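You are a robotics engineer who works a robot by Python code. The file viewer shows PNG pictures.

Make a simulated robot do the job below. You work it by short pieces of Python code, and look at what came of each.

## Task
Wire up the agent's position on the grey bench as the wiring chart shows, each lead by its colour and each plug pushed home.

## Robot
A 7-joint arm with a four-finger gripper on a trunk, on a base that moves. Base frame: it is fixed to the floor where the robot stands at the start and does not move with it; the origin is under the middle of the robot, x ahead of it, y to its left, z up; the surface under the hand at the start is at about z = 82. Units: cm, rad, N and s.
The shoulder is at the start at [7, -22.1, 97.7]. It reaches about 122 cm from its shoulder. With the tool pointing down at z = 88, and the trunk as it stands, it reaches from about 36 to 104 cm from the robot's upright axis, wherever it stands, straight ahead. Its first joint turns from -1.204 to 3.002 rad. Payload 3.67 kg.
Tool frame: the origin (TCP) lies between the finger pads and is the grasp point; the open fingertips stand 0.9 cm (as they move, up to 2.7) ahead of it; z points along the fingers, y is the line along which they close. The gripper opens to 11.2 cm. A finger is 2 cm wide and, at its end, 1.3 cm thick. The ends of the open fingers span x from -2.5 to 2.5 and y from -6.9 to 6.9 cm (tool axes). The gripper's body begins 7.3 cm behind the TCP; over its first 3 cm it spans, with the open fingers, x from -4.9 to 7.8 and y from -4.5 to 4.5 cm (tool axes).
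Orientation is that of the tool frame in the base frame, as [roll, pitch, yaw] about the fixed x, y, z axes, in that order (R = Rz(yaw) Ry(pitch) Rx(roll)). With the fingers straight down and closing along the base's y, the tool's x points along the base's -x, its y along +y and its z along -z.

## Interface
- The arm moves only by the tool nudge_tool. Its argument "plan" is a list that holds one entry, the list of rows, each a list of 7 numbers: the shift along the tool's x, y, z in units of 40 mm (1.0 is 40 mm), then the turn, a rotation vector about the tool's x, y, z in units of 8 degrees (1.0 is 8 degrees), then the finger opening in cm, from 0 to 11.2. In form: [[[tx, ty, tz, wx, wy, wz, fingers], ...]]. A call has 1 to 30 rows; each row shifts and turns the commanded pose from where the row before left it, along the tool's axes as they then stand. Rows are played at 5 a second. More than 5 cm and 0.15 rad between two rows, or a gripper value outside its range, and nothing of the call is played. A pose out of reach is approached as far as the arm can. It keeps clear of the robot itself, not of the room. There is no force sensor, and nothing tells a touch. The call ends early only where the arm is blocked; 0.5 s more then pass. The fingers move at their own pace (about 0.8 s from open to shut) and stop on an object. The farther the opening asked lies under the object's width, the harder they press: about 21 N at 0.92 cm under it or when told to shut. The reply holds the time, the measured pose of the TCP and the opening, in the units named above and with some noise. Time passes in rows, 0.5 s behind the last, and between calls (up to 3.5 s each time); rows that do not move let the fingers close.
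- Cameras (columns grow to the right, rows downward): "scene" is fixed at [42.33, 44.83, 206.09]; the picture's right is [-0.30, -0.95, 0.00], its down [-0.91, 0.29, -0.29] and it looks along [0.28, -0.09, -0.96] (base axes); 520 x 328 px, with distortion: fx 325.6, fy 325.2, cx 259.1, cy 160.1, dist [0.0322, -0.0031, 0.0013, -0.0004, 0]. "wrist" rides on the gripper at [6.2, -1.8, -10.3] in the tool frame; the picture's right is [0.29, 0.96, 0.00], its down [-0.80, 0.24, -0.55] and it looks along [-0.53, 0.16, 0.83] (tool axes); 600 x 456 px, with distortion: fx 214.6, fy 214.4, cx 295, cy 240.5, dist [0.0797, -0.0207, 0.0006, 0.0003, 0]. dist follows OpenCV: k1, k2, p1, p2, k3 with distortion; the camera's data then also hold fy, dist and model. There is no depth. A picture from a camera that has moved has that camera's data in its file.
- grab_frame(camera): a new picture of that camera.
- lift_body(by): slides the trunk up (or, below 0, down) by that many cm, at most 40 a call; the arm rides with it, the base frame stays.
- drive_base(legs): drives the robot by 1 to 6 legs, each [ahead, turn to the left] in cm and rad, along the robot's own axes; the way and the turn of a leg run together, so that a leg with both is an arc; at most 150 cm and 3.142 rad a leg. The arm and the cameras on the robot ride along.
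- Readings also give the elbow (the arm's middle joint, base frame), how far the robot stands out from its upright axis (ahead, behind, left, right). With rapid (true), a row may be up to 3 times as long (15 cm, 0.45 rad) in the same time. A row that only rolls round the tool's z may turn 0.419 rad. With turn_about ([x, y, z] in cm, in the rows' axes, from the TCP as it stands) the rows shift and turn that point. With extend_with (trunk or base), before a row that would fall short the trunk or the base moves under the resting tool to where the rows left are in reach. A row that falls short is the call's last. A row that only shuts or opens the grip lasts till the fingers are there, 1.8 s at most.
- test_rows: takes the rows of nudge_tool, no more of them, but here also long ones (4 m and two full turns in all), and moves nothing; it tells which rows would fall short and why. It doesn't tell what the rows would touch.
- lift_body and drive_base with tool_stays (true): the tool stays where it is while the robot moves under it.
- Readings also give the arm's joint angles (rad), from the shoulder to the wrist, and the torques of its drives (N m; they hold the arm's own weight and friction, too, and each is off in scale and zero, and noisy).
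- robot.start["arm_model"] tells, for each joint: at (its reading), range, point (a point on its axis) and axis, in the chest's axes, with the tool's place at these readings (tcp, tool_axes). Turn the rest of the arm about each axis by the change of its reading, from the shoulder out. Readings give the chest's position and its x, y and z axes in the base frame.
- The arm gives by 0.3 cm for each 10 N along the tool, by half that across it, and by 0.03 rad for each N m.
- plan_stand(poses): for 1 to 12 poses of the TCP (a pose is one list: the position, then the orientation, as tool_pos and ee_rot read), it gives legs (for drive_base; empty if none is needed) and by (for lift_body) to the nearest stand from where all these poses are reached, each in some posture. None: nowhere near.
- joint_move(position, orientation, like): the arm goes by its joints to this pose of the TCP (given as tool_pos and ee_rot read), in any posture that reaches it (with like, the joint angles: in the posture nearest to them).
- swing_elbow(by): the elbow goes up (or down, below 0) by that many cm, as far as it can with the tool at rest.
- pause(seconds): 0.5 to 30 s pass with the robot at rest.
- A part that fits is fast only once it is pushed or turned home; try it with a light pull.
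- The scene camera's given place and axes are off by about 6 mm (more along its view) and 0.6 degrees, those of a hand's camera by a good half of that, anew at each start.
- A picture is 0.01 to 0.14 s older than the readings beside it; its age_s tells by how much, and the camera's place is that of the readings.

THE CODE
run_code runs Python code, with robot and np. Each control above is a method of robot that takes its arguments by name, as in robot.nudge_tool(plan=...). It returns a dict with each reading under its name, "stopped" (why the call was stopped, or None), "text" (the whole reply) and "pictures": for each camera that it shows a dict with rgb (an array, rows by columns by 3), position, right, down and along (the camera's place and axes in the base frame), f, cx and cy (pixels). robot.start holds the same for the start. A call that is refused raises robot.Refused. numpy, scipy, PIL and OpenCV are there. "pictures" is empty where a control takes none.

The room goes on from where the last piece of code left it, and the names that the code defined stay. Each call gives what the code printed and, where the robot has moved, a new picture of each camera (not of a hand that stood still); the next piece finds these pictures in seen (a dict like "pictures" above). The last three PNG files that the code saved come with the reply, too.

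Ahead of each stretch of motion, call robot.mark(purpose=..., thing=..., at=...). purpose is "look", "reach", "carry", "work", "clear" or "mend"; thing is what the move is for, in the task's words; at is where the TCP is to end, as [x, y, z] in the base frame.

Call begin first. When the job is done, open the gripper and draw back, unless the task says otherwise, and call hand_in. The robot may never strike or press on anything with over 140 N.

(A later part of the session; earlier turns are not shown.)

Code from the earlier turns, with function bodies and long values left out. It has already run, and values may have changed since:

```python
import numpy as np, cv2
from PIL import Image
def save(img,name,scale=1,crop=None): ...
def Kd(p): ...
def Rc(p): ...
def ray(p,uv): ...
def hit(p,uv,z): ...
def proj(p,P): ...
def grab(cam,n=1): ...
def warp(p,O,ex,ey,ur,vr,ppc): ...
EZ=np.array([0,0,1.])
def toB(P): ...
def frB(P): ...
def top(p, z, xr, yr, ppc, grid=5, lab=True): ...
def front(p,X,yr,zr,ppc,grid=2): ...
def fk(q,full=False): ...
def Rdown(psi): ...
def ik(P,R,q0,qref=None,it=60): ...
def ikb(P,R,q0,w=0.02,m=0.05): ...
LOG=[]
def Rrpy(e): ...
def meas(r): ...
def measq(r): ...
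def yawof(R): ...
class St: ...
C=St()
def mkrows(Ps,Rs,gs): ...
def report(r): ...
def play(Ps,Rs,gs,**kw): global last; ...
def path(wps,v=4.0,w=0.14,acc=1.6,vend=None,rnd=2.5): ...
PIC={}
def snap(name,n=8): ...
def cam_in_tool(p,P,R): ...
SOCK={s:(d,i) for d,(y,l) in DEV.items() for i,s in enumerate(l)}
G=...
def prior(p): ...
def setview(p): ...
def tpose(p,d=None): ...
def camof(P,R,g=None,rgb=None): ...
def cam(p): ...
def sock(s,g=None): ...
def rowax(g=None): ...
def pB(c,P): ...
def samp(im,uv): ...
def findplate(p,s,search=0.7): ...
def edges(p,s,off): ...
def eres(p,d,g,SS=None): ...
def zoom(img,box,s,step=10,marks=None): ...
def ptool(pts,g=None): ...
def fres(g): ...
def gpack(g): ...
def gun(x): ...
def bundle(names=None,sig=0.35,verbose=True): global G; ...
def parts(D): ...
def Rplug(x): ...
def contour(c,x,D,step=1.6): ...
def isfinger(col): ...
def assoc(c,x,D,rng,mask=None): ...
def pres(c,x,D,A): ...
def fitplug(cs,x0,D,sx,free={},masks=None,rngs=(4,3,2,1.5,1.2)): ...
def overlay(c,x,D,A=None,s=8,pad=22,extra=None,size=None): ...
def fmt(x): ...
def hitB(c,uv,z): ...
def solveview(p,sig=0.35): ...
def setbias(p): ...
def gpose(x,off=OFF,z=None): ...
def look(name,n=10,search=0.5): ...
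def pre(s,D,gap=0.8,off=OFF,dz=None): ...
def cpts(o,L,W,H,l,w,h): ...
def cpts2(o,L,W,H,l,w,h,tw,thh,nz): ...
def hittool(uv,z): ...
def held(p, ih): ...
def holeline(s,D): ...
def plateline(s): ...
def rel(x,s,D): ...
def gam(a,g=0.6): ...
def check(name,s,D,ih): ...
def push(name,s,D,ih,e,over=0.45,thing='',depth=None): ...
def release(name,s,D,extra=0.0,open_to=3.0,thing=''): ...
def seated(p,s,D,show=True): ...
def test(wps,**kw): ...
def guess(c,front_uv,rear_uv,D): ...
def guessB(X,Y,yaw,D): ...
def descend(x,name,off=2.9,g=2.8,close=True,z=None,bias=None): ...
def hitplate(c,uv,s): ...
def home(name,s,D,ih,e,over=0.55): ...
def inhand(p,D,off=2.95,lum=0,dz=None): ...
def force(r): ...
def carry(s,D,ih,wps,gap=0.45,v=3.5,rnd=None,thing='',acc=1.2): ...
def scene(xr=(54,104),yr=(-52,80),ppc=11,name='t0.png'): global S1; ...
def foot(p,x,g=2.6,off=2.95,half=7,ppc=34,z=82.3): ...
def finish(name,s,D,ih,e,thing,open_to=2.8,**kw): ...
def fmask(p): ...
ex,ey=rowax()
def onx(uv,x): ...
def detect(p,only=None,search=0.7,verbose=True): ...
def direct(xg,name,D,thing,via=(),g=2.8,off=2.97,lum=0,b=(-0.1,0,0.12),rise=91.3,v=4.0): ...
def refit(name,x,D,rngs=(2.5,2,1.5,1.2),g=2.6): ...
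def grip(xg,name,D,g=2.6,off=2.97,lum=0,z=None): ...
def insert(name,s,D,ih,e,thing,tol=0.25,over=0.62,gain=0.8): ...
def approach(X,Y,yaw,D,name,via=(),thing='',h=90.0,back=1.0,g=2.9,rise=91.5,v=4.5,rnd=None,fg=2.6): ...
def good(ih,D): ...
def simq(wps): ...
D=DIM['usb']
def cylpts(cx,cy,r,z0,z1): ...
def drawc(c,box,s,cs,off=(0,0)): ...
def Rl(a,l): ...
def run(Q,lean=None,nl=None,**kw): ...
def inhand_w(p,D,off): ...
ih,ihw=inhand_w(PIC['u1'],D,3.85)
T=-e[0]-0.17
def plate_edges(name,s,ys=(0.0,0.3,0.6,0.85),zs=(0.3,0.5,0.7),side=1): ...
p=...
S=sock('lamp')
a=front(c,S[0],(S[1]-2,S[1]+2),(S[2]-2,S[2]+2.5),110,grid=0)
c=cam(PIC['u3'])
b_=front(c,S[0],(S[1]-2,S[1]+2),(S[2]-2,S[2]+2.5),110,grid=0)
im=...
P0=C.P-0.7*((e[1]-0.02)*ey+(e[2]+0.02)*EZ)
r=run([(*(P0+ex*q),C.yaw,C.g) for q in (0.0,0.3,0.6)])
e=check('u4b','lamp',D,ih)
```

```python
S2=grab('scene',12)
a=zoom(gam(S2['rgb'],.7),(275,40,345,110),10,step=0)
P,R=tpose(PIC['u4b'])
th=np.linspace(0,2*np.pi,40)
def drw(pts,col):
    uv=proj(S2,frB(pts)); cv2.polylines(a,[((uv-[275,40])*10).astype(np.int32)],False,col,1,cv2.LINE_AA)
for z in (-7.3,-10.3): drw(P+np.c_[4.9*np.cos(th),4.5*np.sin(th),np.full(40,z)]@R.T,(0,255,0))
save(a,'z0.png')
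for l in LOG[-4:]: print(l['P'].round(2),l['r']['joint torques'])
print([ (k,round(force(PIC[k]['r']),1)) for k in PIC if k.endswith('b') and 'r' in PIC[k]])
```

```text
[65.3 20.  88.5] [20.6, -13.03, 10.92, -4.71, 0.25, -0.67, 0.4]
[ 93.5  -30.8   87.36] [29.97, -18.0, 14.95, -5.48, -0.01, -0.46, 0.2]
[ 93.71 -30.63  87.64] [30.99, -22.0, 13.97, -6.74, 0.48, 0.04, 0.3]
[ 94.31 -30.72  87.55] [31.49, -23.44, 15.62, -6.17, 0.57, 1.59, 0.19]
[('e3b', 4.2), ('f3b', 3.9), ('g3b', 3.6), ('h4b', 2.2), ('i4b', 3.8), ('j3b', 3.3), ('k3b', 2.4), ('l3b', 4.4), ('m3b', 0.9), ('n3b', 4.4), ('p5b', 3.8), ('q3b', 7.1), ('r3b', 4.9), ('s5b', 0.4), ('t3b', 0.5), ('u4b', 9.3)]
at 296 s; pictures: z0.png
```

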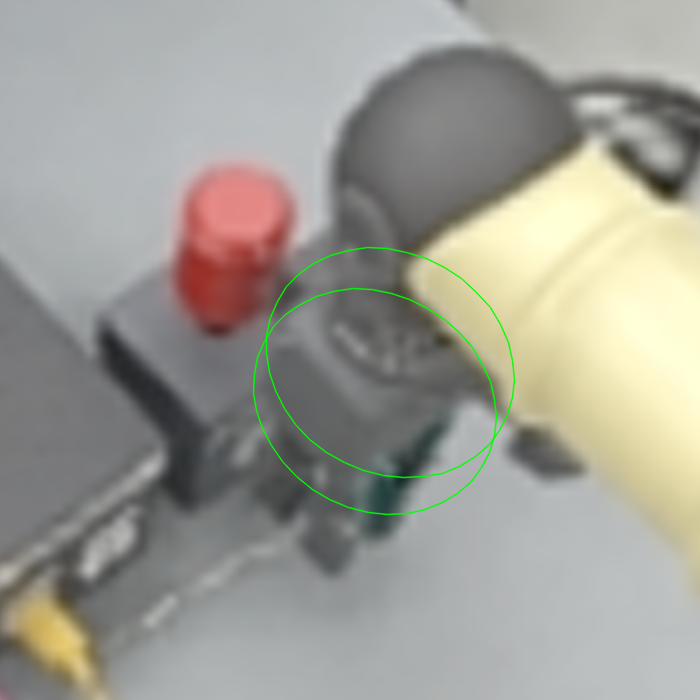

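```python
e=home('u4c','lamp',D,ih,e,over=0.42); plate_edges('u4c','lamp',ys=(0.6,0.75,0.85),zs=(0.7,0.9))
a=[zoom(gam(PIC[n]['rgb'],.7),(268,210,318,290),7,step=10) for n in ('u1','u4b','u4c')]
save(np.hstack(a),'z0.png')
```

```text
t 297.3 stop None | cmd [ 95.15 -30.73  87.55] yaw -0.5 | meas-cmd [-0.22  0.01  0.14] fk-cmd [-0.19  0.14  0.14] rot(deg) [0.15 0.63 0.15] g 1.6
    q [2.056, 1.164, 0.848, 1.18, -1.286, -1.347, -0.082] tau [33.05, -25.97, 15.81, -7.68, 0.41, 4.14, 0.32] chest z 108.39
terDC(0.05,0.05;14) ter2(0.05,0.05;13)
actual [ 94.98 -30.7   87.68] bias [-0.17  0.02  0.13] rot [0.07 0.61 0.23]
tip-socket [0.79 0.07 0.01] yaw -0.3
push force ~19.8 N
u4c lamp top edge dz [-0.03  0.   -0.02] side dy [ 0.01 -0.04]
at 297 s; pictures: scene, wrist, o0.png, z0.png
```

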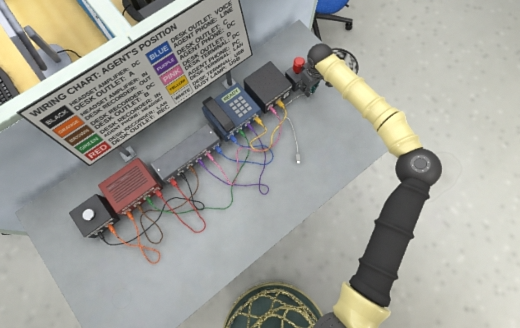

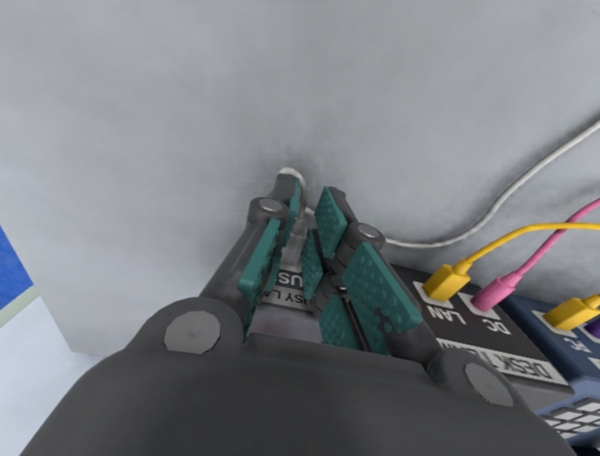

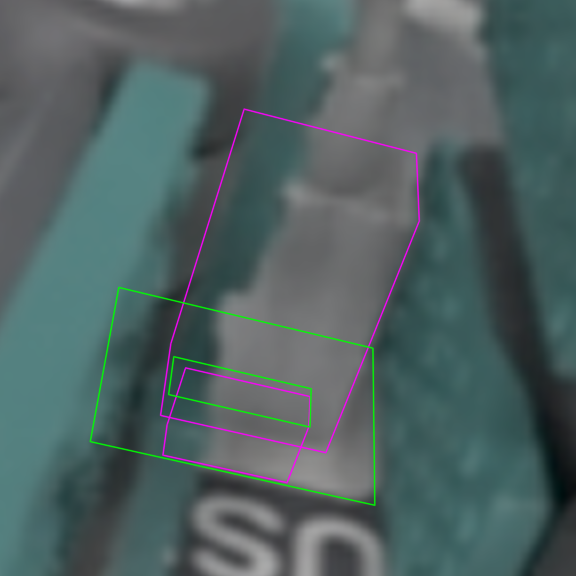

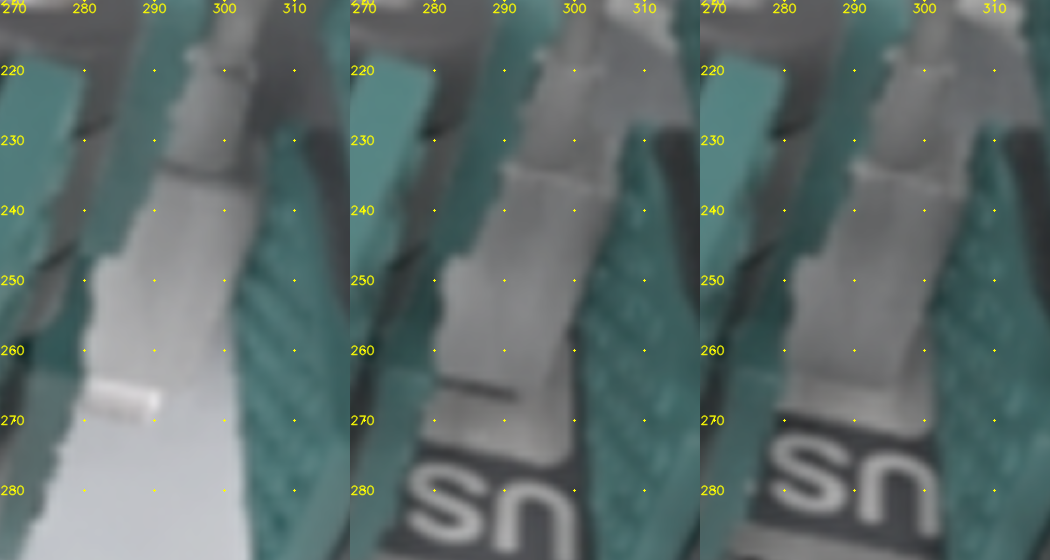

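```python
o=release('u4r','lamp',D,open_to=2.9,thing='white lead, plug in the busy lamp USB')
scene(xr=(62,104),yr=(-40,8),ppc=20)
print(robot.start['arm_model'])
```

```text
t 298.4 stop None | cmd [ 94.78 -30.73  87.55] yaw -0.5 | meas-cmd [ 0.4  -0.34 -0.18] fk-cmd [ 0.36 -0.08 -0.22] rot(deg) [ 0.32 -0.11  0.33] g 2.92
    q [2.066, 1.171, 0.846, 1.196, -1.295, -1.337, -0.073] tau [32.93, -18.05, 13.15, -6.26, 0.08, -0.62, 0.12] chest z 108.48
terDC(0.10,-0.00;14) ter2(0.10,-0.00;12)
actual [ 95.21 -31.08  87.4 ] bias [ 0.43 -0.36 -0.15] rot [ 0.3  -0.1   0.35]
seated lamp gap -0.01 dy 0.05 (51, 0.15)
{'at': [2.43997, -0.01187, 0.09844, 1.1781, -0.05707, -1.26397, 0.10036], 'range': [[-1.15192, 2.96706], [-0.40143, 2.56563], [-2.56563, 2.56563], [0.03491, 2.51327], [-2.86234, 2.86234], [-2.00713, 2.00713], [-3.00197, 3.00197]], 'point': [[6.98, -13.59, 0.01], [6.98, -22.12, 0.02], [17.04, -21.93, 11.93], [43.31, -21.13, 37.39], [58.99, -19.77, 36.23], [89.96, -16.66, 26.38], [89.96, -16.66, 20.88]], 'axis': [[0.0, -1.0, 0.0003], [0.7639, -0.0002, -0.6453], [0.6452, 0.0121, 0.7639], [-0.0828, 0.9951, 0.0541], [0.9486, 0.0953, -0.3019], [0.1001, -0.995, 0.0003], [0.0002, -0.0003, -1.0]], 'slides': [False, False, False, False, False, False, False], 'tcp': [89.96, -16.66, 4.23], 'tool_axes': [[-1.0, 0.0, -0.0002], [0.0, 1.0, -0.0003], [0.0002, -0.0003, -1.0]]}
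at 298 s; pictures: scene, wrist, o0.png, t0.png
```

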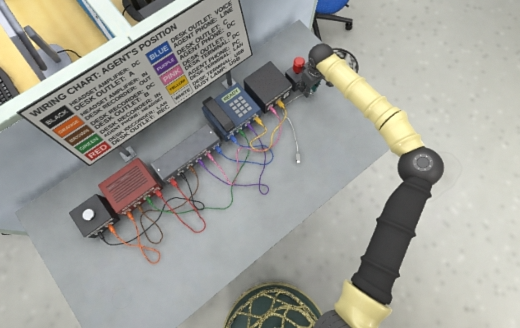

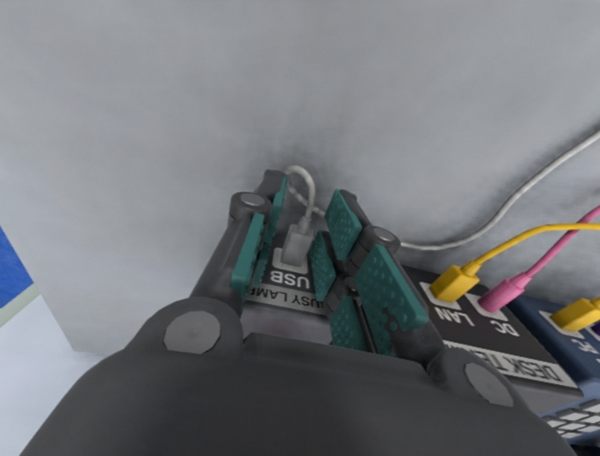

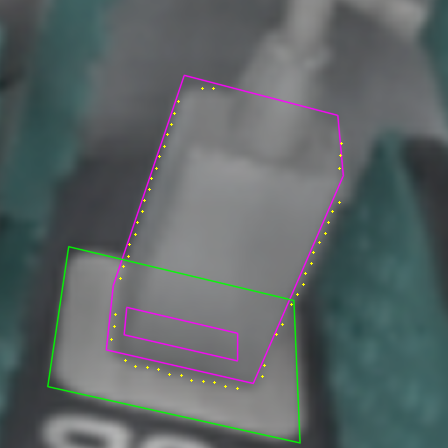

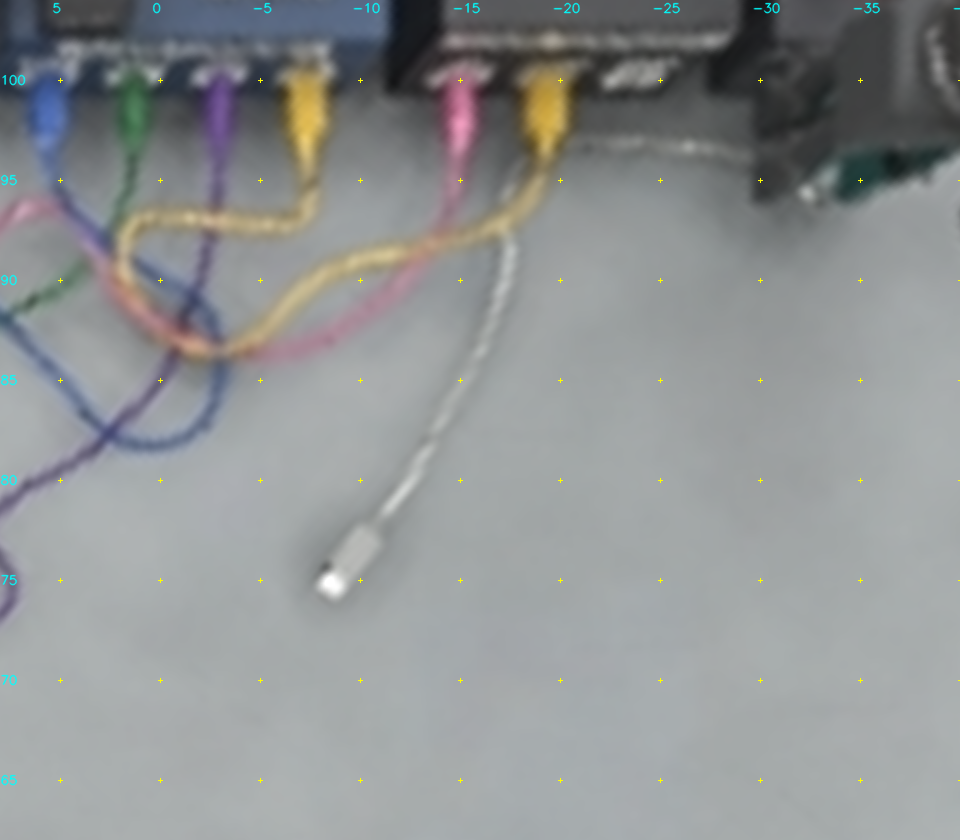

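```python
x=guessB(75.4,-8.8,144,D); t=gpose(x,3.95,90)
W=[(C.P[0]-1.0,C.P[1],91.5,C.yaw),(87,-23,92,55),(*t,144),(*gpose(x),144)]
print(simq(W)[::2].round(2)); test(W+[(*gpose(x)[:2],89,144),(80,-22,90,70),(85,-22.5,88.5,0),(94,-22.5,87.4,0)])
```

```text
[[ 94.39 -30.73  89.07  -0.53   2.09   1.15   0.84   1.18  -1.29  -1.42  -0.07  47.23 -23.48 117.53]
 [ 92.4  -29.16  91.6   10.75   2.16   1.2    0.84   1.27  -1.33  -1.47  -0.21  44.67 -24.51 117.81]
 [ 90.48 -26.97  91.74  26.49   2.19   1.25   0.85   1.37  -1.37  -1.49  -0.42  42.49 -25.43 117.18]
 [ 88.56 -24.78  91.88  42.23   2.22   1.29   0.86   1.47  -1.4   -1.51  -0.63  40.51 -26.19 116.42]
 [ 86.73 -22.61  91.93  57.96   2.24   1.33   0.87   1.56  -1.43  -1.53  -0.85  38.8  -26.79 115.59]
 [ 85.23 -20.5   91.58  73.7    2.26   1.36   0.87   1.63  -1.45  -1.54  -1.07  37.58 -27.19 114.84]
 [ 83.75 -18.4   91.23  89.44   2.26   1.38   0.88   1.7   -1.46  -1.55  -1.29  36.49 -27.52 114.11]
 [ 82.26 -16.3   90.87 105.17   2.27   1.41   0.88   1.77  -1.47  -1.56  -1.52  35.52 -27.79 113.42]
 [ 80.78 -14.2   90.52 120.91   2.28   1.43   0.88   1.84  -1.49  -1.56  -1.74  34.66 -28.   112.78]
 [ 79.29 -12.1   90.17 136.65   2.28   1.45   0.89   1.9   -1.49  -1.57  -1.97  33.92 -28.17 112.2 ]
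 [ 77.96 -10.66  85.99 144.     2.24   1.47   0.86   1.95  -1.54  -1.51  -2.06  33.28 -28.34 111.13]]
30 every row is in reach
at 298 s; pictures: scene, wrist
```

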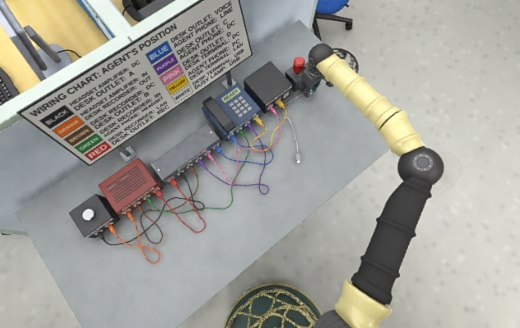

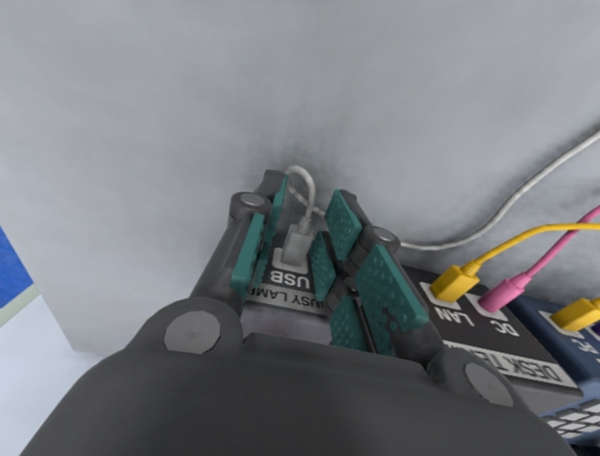

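```python
x=guessB(75.4,-8.8,144,D); t=gpose(x,3.95,90.0); t[:2]-=0.25*np.array([-np.sin(x[3]),np.cos(x[3])])
robot.mark(purpose='reach',thing='white lead, plug for the desk terminal USB',at=[float(v) for v in frB(gpose(x))])
W=[(C.P[0]-1.1,C.P[1],91.3,C.yaw,C.g),(87,-23.5,91.8,50,3.1),(*t,144,3.1)]
run(path(W,v=4.5,w=0.145,acc=1.5,rnd=[1.8,5]),lean=0.0)
look('v0'); xg=refit('v0',x,D,rngs=(4,3,2,1.5,1.2),g=2.8)
```

```text
t 303.7 stop None | cmd [ 78.74 -10.92  90.  ] yaw 144.0 | meas-cmd [0.15 0.14 0.18] fk-cmd [0.3  0.09 0.11] rot(deg) [0.14 0.25 0.11] g 3.0
    q [2.258, 1.45, 0.916, 1.918, -1.489, -1.574, -2.084] tau [20.38, -21.96, 14.78, -3.32, 0.13, -0.67, 0.29] chest z 107.85

actual [ 78.94 -10.84  90.13] bias [0.2  0.08 0.13] rot [0.03 0.2  0.16]
X 75.39 Y -8.95 Z 82.55 yaw 143.9 pitch 0.0 roll 0.1 (31, 0.25)
at 304 s; pictures: scene, wrist, o0.png
```

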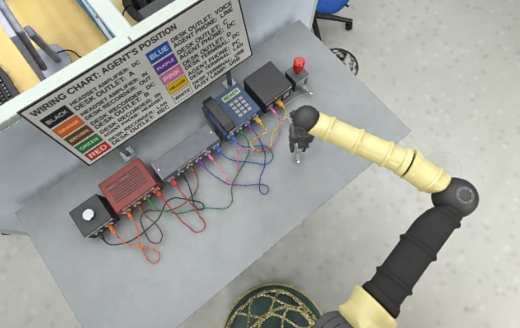

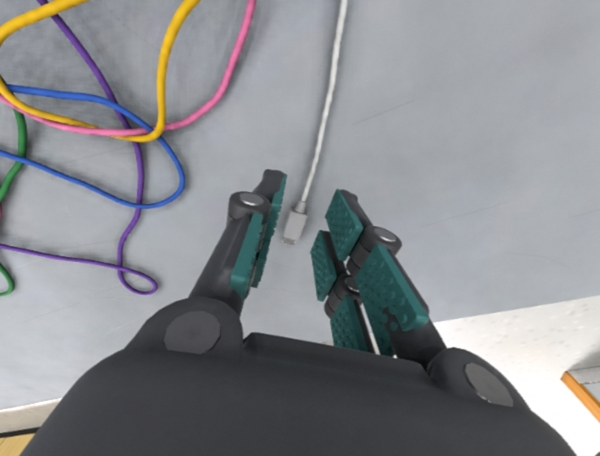

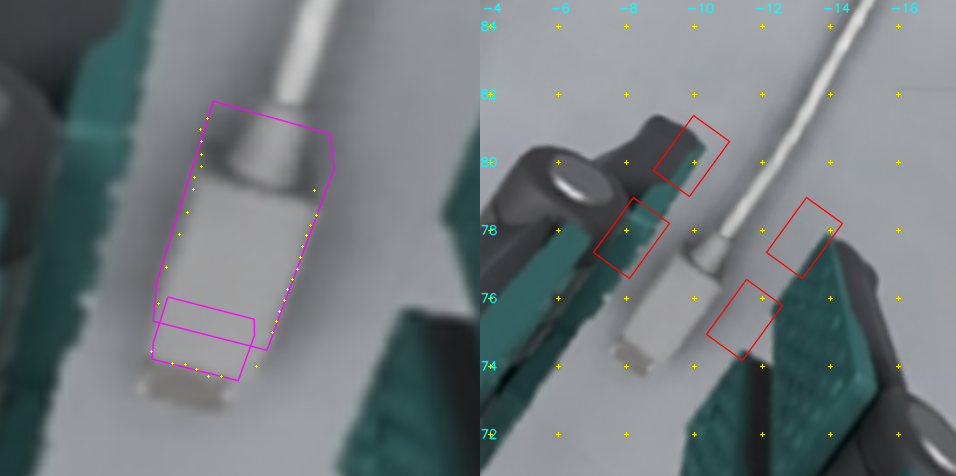

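```python
x=xg.copy(); x[:2]+=0.52*np.array([np.cos(x[3]),np.sin(x[3])])
xg=refit('v0',x,D,rngs=(1.5,1.2,1.0),g=2.8)
```

```text
X 74.89 Y -8.62 Z 82.55 yaw 144.7 pitch 0.1 roll 0.2 (39, 0.3)
at 304 s; pictures: o0.png
```

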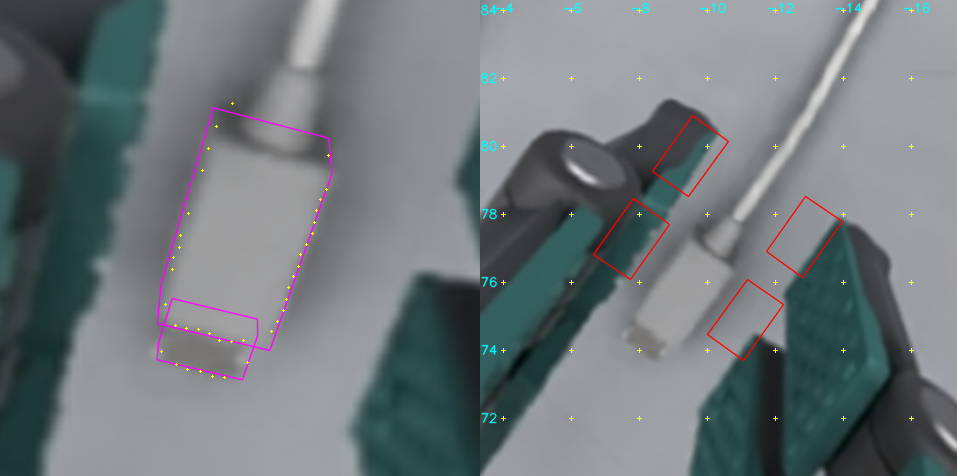

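```python
p=descend(xg,'v1',off=3.05,g=2.8,bias=np.r_[C.b[:2]*0.7,0.13])
z=np.array(Image.open('z0.png')); ih=inhand(p,D,3.05,lum=1); save(z,'z1.png'); print(good(ih,D))
```

```text
t 305.5 stop None | cmd [ 77.24 -10.44  84.78] yaw 144.7 | meas-cmd [0.38 0.05 0.07] fk-cmd [0.29 0.06 0.03] rot(deg) [ 0.23  0.26 -0.06] g 1.61
    q [2.218, 1.48, 0.867, 1.958, -1.538, -1.499, -2.077] tau [19.17, -20.62, 15.45, -3.28, 0.11, -0.72, 0.08] chest z 107.84

actual [ 77.52 -10.43  84.88] bias [0.28 0.01 0.1 ] rot [ 0.18  0.2  -0.03]
in hand [-3.11 -0.01  2.33  0.    0.  ] [-3.11 -3.09 -3.11 -3.27]
True
at 306 s; pictures: scene, wrist, z0.png, z1.png
```

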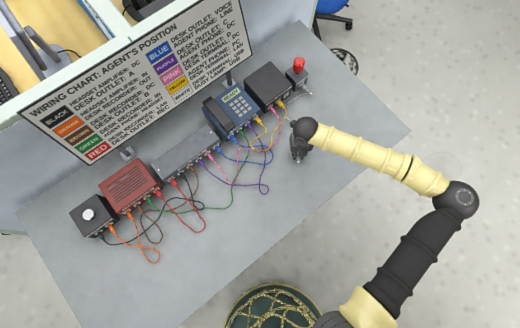

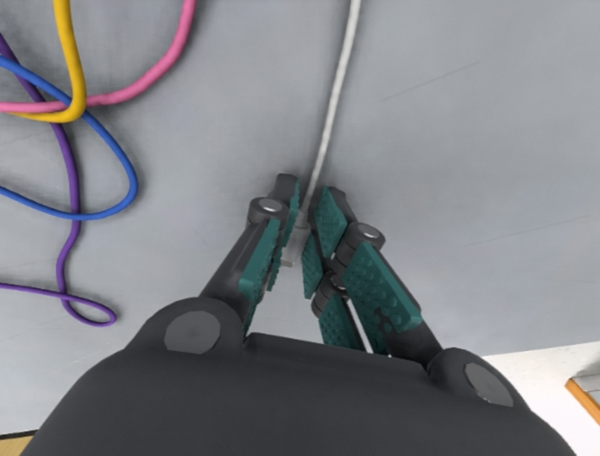

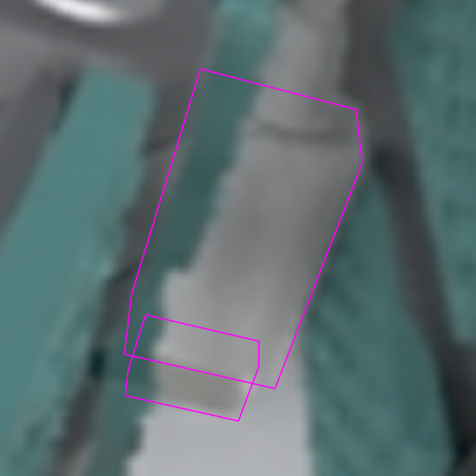

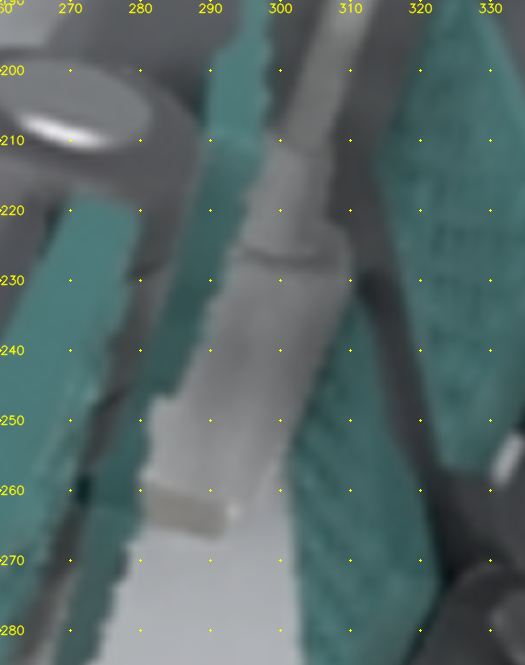

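```python
ih[0]=-3.08; B0=np.array([0.2,-0.08,0.08])
W=[(77.2,-11,88.6,140),(78,-19,89.5,78),(85,-22.6,88.6,5)]
r=carry('ter3',D,ih,W,rnd=[2,5,3],v=3.8,thing='white lead, plug to the desk terminal USB')
e=check('v2','ter3',D,ih); plate_edges('v2','ter3',ys=(0.5,0.7,0.85),zs=(0.4,0.6,0.8))
```

```text
t 310.9 stop None | cmd [ 94.38 -22.36  87.38] yaw -0.5 | meas-cmd [ 0.33 -0.09  0.12] fk-cmd [ 0.36 -0.1   0.08] rot(deg) [ 0.03 -0.11  0.26] g 1.64
    q [2.075, 1.157, 0.869, 1.346, -1.325, -1.389, 0.094] tau [33.55, -17.0, 13.7, -5.15, 0.2, -0.7, 0.07] chest z 108.15
HEADSET(0.05,-0.00;14) phoDC(0.05,0.05;14) PC(-0.00,0.05;13)
actual [ 94.76 -22.5   87.5 ] bias [ 0.38 -0.14  0.12] rot [ 0.1  -0.14  0.24]
tip-socket [-0.26 -0.04  0.05] yaw -0.3
v2 ter3 top edge dz [ 0.01 -0.01  0.5 ] side dy [-0.01 -0.01 -0.03]
at 311 s; pictures: scene, wrist, o0.png
```

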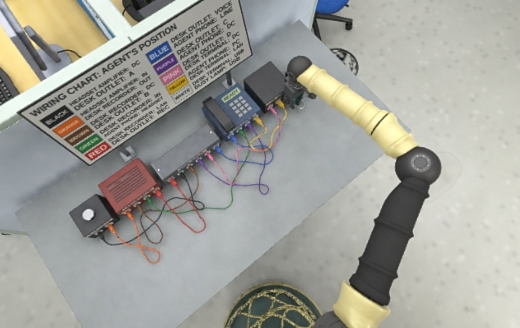

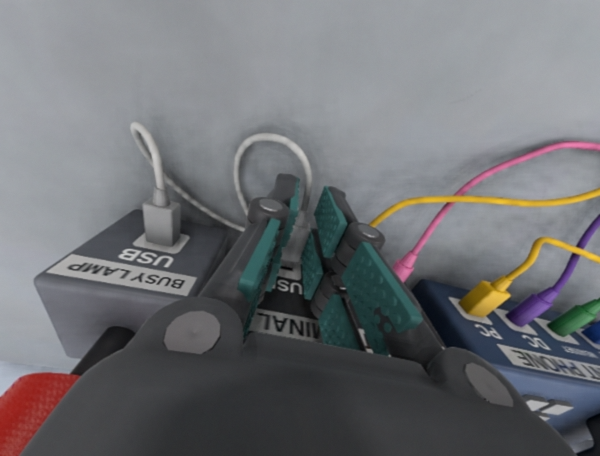

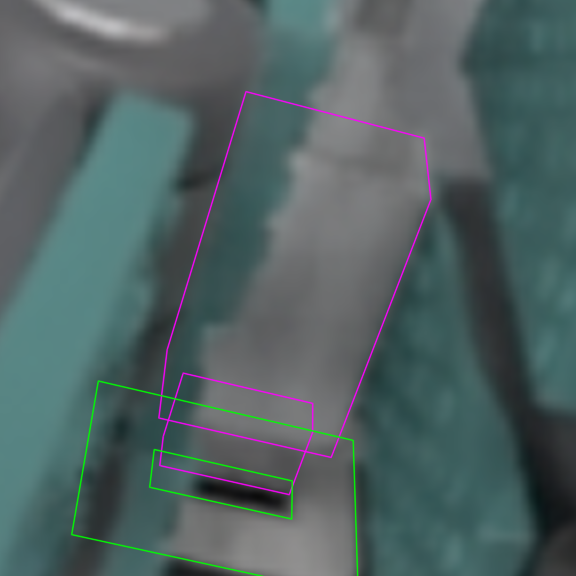

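```python
robot.mark(purpose='work',thing='white lead, push plug home in the desk terminal USB',at=[float(v) for v in frB(C.P+ex*(D['l']-e[0]))])
P0=C.P-0.7*(e[1]*ey+e[2]*EZ)
r=run([(*(P0+ex*q),C.yaw,C.g) for q in (0.15,0.45,0.76)]); e=check('v3b','ter3',D,ih); print('force %.1f'%force(r))
if e[0]>0.2 and np.hypot(e[1],e[2])<0.22 and force(r)<12:
    e=home('v3c','ter3',D,ih,e,over=0.42)
    save(np.hstack([zoom(gam(PIC[n]['rgb'],.7),(268,210,318,290),7,step=10) for n in ('v1','v3b','v3c')]),'z0.png')
```

```text
t 311.9 stop None | cmd [ 95.14 -22.34  87.35] yaw -0.5 | meas-cmd [0.19 0.06 0.14] fk-cmd [ 0.2  -0.12  0.22] rot(deg) [-0.09  0.23  0.03] g 1.6
    q [2.065, 1.138, 0.867, 1.321, -1.312, -1.389, 0.087] tau [33.8, -19.51, 16.57, -5.12, 0.78, 1.12, -0.02] chest z 108.2
HEADSET(0.05,0.05;14) phoDC(0.10,0.05;14) PC(0.05,0.05;13)
actual [ 95.33 -22.43  87.51] bias [ 0.19 -0.09  0.16] rot [-0.04  0.28  0.05]
tip-socket [0.29 0.01 0.03] yaw -0.5
force 7.4
t 312.8 stop None | cmd [ 96.03 -22.35  87.35] yaw -0.5 | meas-cmd [-0.23 -0.07  0.21] fk-cmd [-0.44 -0.07  0.28] rot(deg) [-0.08  0.86  0.03] g 1.6
    q [2.056, 1.121, 0.866, 1.299, -1.299, -1.396, 0.077] tau [35.61, -24.64, 19.11, -8.28, 0.21, 4.45, 0.12] chest z 108.16
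HEADSET(-0.00,0.10;14) phoDC(0.05,0.10;14) PC(-0.00,0.10;13)
actual [ 95.72 -22.47  87.55] bias [-0.3  -0.12  0.2 ] rot [-0.09  0.9   0.07]
tip-socket [ 0.65 -0.02  0.03] yaw -0.5
push force ~21.0 N
at 313 s; pictures: scene, wrist, o0.png, z0.png
```

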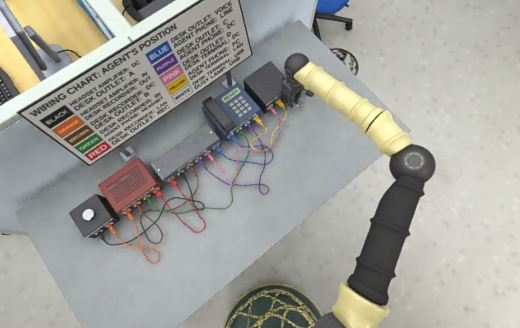

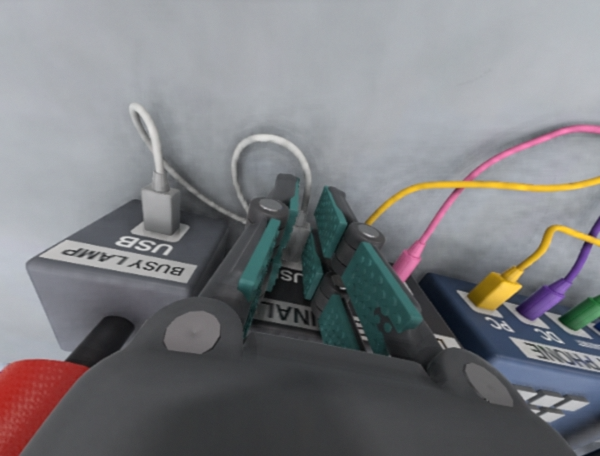

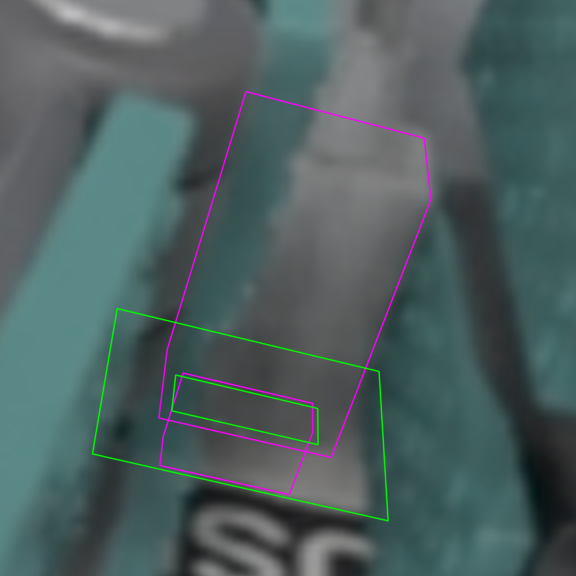

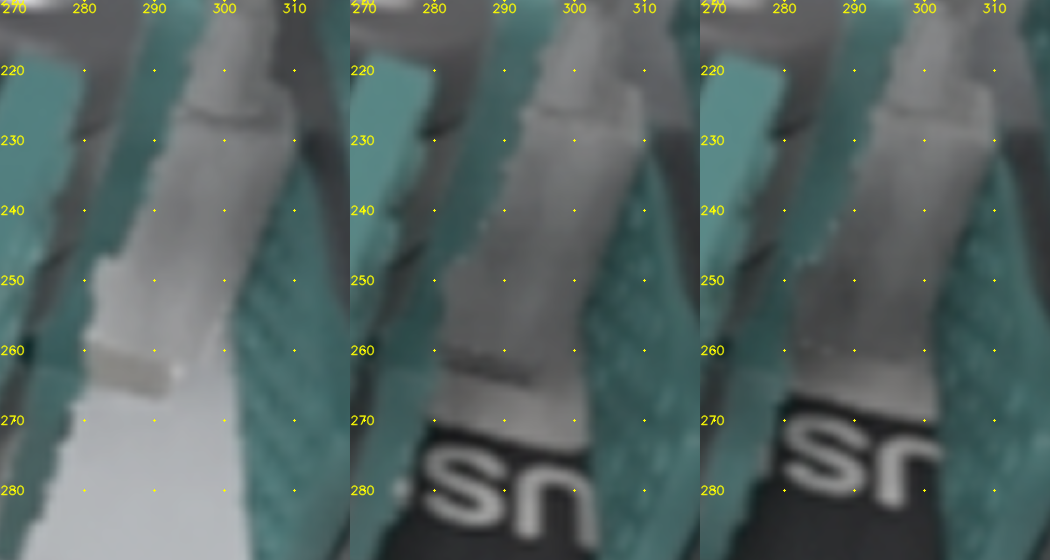

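```python
import matplotlib; matplotlib.use('Agg')
def prof(name,s,ys=(0.1,0.3,0.5)):
    p=PIC[name]; c=cam(p); g=p['rgb'].astype(np.float32).mean(2); S=sock(s); u=np.arange(-1.0,1.8,0.02); F=[]
    for y in ys:
        uv=pB(c,S+y*ey+u[:,None]*EZ).astype(np.float32); F.append(cv2.remap(g,uv[None,:,0],uv[None,:,1],cv2.INTER_CUBIC)[0])
    return u,np.mean(F,0)
im=np.full((500,1000,3),255,np.uint8)
for (n,s),col in zip((('u4c','lamp'),('v3c','ter3'),('v3b','ter3'),('u4r','lamp')),((255,0,0),(0,0,255),(0,160,0),(200,0,200))):
    u,f=prof(n,s); cv2.polylines(im,[np.c_[(u+1)*350,500-f*3.5].astype(np.int32)],False,col,1,cv2.LINE_AA)
for z in (0,D['H']/2,1.11): cv2.line(im,(int((z+1)*350),0),(int((z+1)*350),500),(0,0,0))
save(im,'z0.png')
def rear(name,s,ys=(0.45,0.55,0.65)):
    p=PIC[name]; c=cam(p); S=sock(s); c['rgb']=gam(c['rgb'],.7)
    img=top(c,S[2]+D['H']/2,(S[0]-4,S[0]+1.2),(S[1]-1.5,S[1]+1.5),90,grid=0)
    for d in (0,D['L']): cv2.line(img,(0,int((1.2+d)*90)),(40,int((1.2+d)*90)),(0,255,0)); cv2.line(img,(230,int((1.2+d)*90)),(270,int((1.2+d)*90)),(0,255,0))
    return img
save(np.hstack([rear('u4c','lamp'),rear('u4r','lamp'),rear('v3c','lamp'),rear('v3c','ter3')]),'z1.png')
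```

```text
Traceback (most recent call last):
  File "code142", line 2, in <module>
    import matplotlib; matplotlib.use('Agg')
    ^^^^^^^^^^^^^^^^^
ModuleNotFoundError: No module named 'matplotlib'
at 313 s; pictures: none, as the robot has not moved
```

```python
def prof(name,s,ys=(0.1,0.3,0.5)):
    p=PIC[name]; c=cam(p); g=p['rgb'].astype(np.float32).mean(2); S=sock(s); u=np.arange(-1.0,1.8,0.02); F=[]
    for y in ys:
        uv=pB(c,S+y*ey+u[:,None]*EZ).astype(np.float32); F.append(cv2.remap(g,uv[None,:,0],uv[None,:,1],cv2.INTER_CUBIC)[0])
    return u,np.mean(F,0)
im=np.full((500,1000,3),255,np.uint8)
for (n,s),col in zip((('u4c','lamp'),('v3c','ter3'),('v3b','ter3'),('u4r','lamp')),((255,0,0),(0,0,255),(0,160,0),(200,0,200))):
    u,f=prof(n,s); cv2.polylines(im,[np.c_[(u+1)*350,500-f*3.5].astype(np.int32)],False,col,1,cv2.LINE_AA)
for z in (0,D['H']/2,1.11): cv2.line(im,(int((z+1)*350),0),(int((z+1)*350),500),(0,0,0))
save(im,'z0.png')
def rear(name,s):
    p=PIC[name]; c=cam(p); S=sock(s); c['rgb']=gam(c['rgb'],.7)
    img=top(c,S[2]+D['H']/2,(S[0]-4,S[0]+1.2),(S[1]-1.5,S[1]+1.5),90,grid=0)
    for d in (0,D['L']): cv2.line(img,(0,int((1.2+d)*90)),(70,int((1.2+d)*90)),(0,255,0)); cv2.line(img,(200,int((1.2+d)*90)),(270,int((1.2+d)*90)),(0,255,0))
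    return img
save(np.hstack([rear('u4c','lamp'),rear('u4r','lamp'),rear('v3c','lamp'),rear('v3c','ter3')]),'z1.png')
```

```text
at 313 s; pictures: z0.png, z1.png
```

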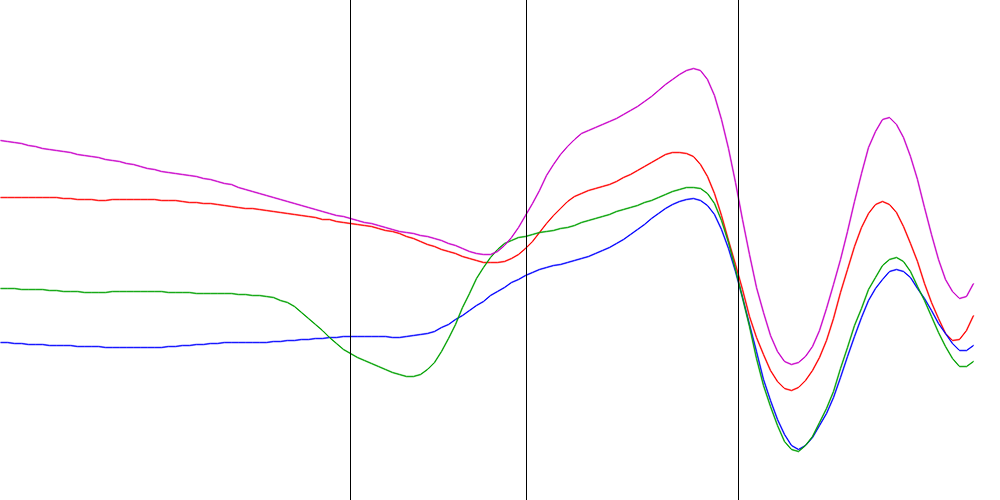

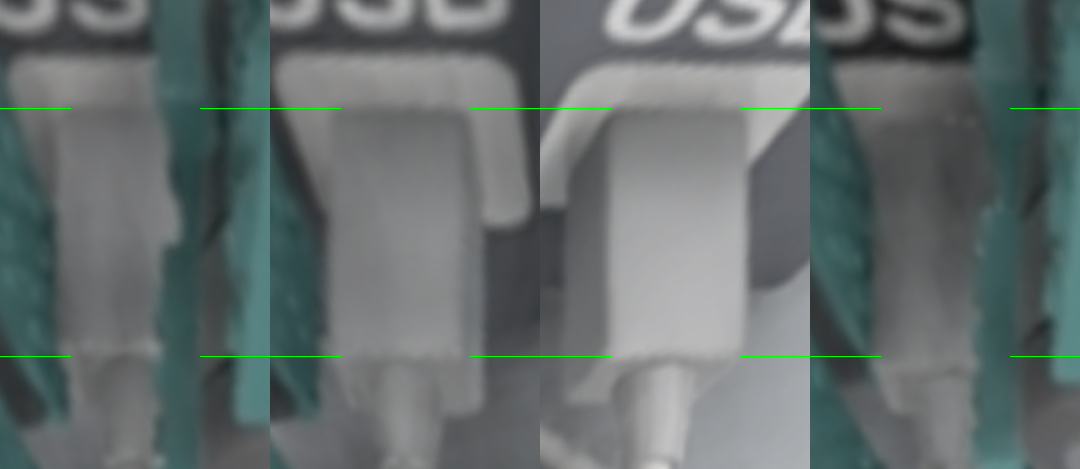

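```python
P0=C.P.copy(); r=run([(*(P0+ex*q),C.yaw,C.g) for q in (0.16,0.32)]); e=check('v3d','ter3',D,ih); print('force %.1f'%force(r))
im=np.full((500,1000,3),255,np.uint8)
for (n,s),col in zip((('u4c','lamp'),('v3c','ter3'),('v3d','ter3')),((255,0,0),(0,0,255),(0,160,0))):
    u,f=prof(n,s); cv2.polylines(im,[np.c_[(u+1)*350,500-f*3.5].astype(np.int32)],False,col,1,cv2.LINE_AA)
for z in (0,D['H']/2,1.11): cv2.line(im,(int((z+1)*350),0),(int((z+1)*350),500),(0,0,0))
save(im,'z0.png'); save(np.hstack([rear('u4c','lamp'),rear('v3c','ter3'),rear('v3d','ter3')]),'z1.png')
```

```text
t 313.6 stop None | cmd [ 96.35 -22.35  87.35] yaw -0.5 | meas-cmd [-0.25 -0.08  0.09] fk-cmd [-0.39 -0.07  0.2 ] rot(deg) [-0.08  0.8   0.03] g 1.6
    q [2.053, 1.114, 0.864, 1.29, -1.295, -1.393, 0.075] tau [35.48, -25.76, 19.4, -8.27, 0.48, 4.23, 0.25] chest z 108.15
HEADSET(0.35,-0.10;12) phoDC(0.30,-0.10;14) PC(0.20,-0.10;13)
actual [ 96.09 -22.45  87.47] bias [-0.25 -0.1   0.12] rot [-0.07  0.83  0.  ]
tip-socket [ 1.03 -0.   -0.05] yaw -0.5
force 20.1
at 314 s; pictures: scene, wrist, o0.png, z0.png, z1.png
```

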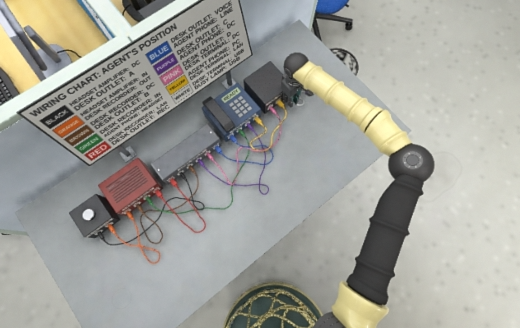

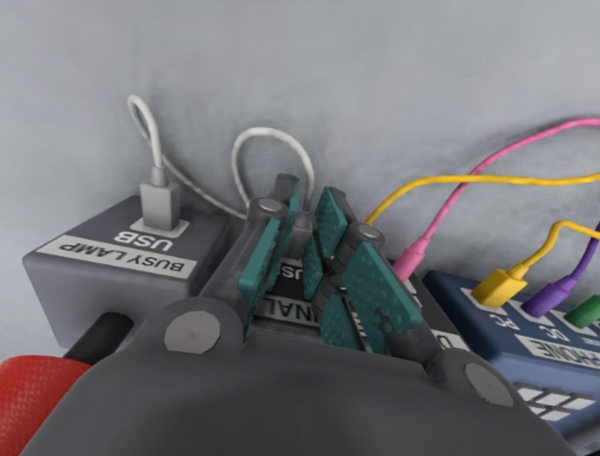

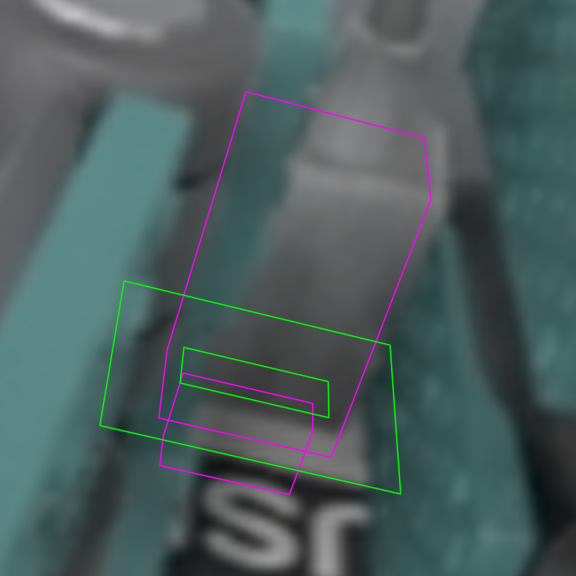

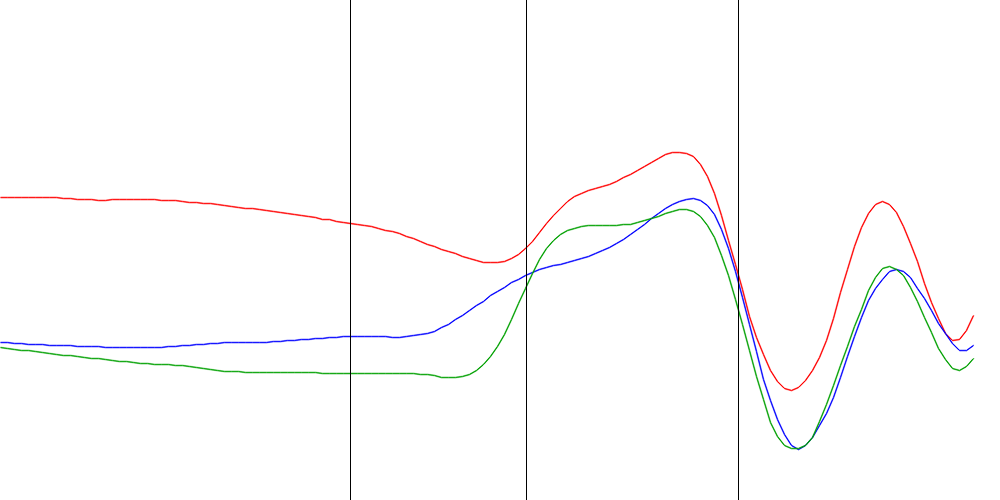

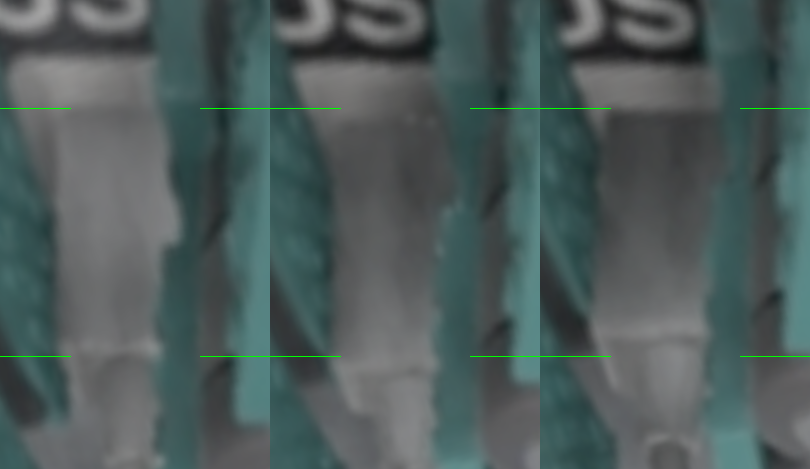

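```python
B0=np.array([0.12,-0.08,0.08])
o=release('v3r','ter3',D,open_to=2.9,thing='white lead, plug in the desk terminal USB')
im=np.full((500,1000,3),255,np.uint8)
for (n,s),col in zip((('u4r','lamp'),('v3c','ter3'),('v3r','ter3')),((255,0,0),(0,0,255),(0,160,0))):
    u,f=prof(n,s); cv2.polylines(im,[np.c_[(u+1)*350,500-f*3.5].astype(np.int32)],False,col,1,cv2.LINE_AA)
for z in (0,D['H']/2,1.11): cv2.line(im,(int((z+1)*350),0),(int((z+1)*350),500),(0,0,0))
save(im,'z0.png'); save(np.hstack([rear('u4r','lamp'),rear('v3r','lamp'),rear('v3r','ter3')]),'z1.png')
```

```text
t 314.8 stop None | cmd [ 95.97 -22.35  87.35] yaw -0.5 | meas-cmd [0.3  0.04 0.02] fk-cmd [ 0.29  0.02 -0.12] rot(deg) [0.09 0.06 0.08] g 2.91
    q [2.056, 1.122, 0.864, 1.3, -1.299, -1.379, 0.079] tau [33.74, -15.97, 12.68, -7.59, 0.05, -0.8, 0.06] chest z 108.06
HEADSET(-0.05,0.05;12) phoDC(-0.00,0.05;14) PC(-0.00,0.05;14)
actual [ 96.26 -22.35  87.33] bias [ 0.29 -0.01 -0.02] rot [0.08 0.1  0.07]
seated ter3 gap 0.03 dy -0.06 (58, 0.26)
at 315 s; pictures: scene, wrist, o0.png, z0.png, z1.png
```

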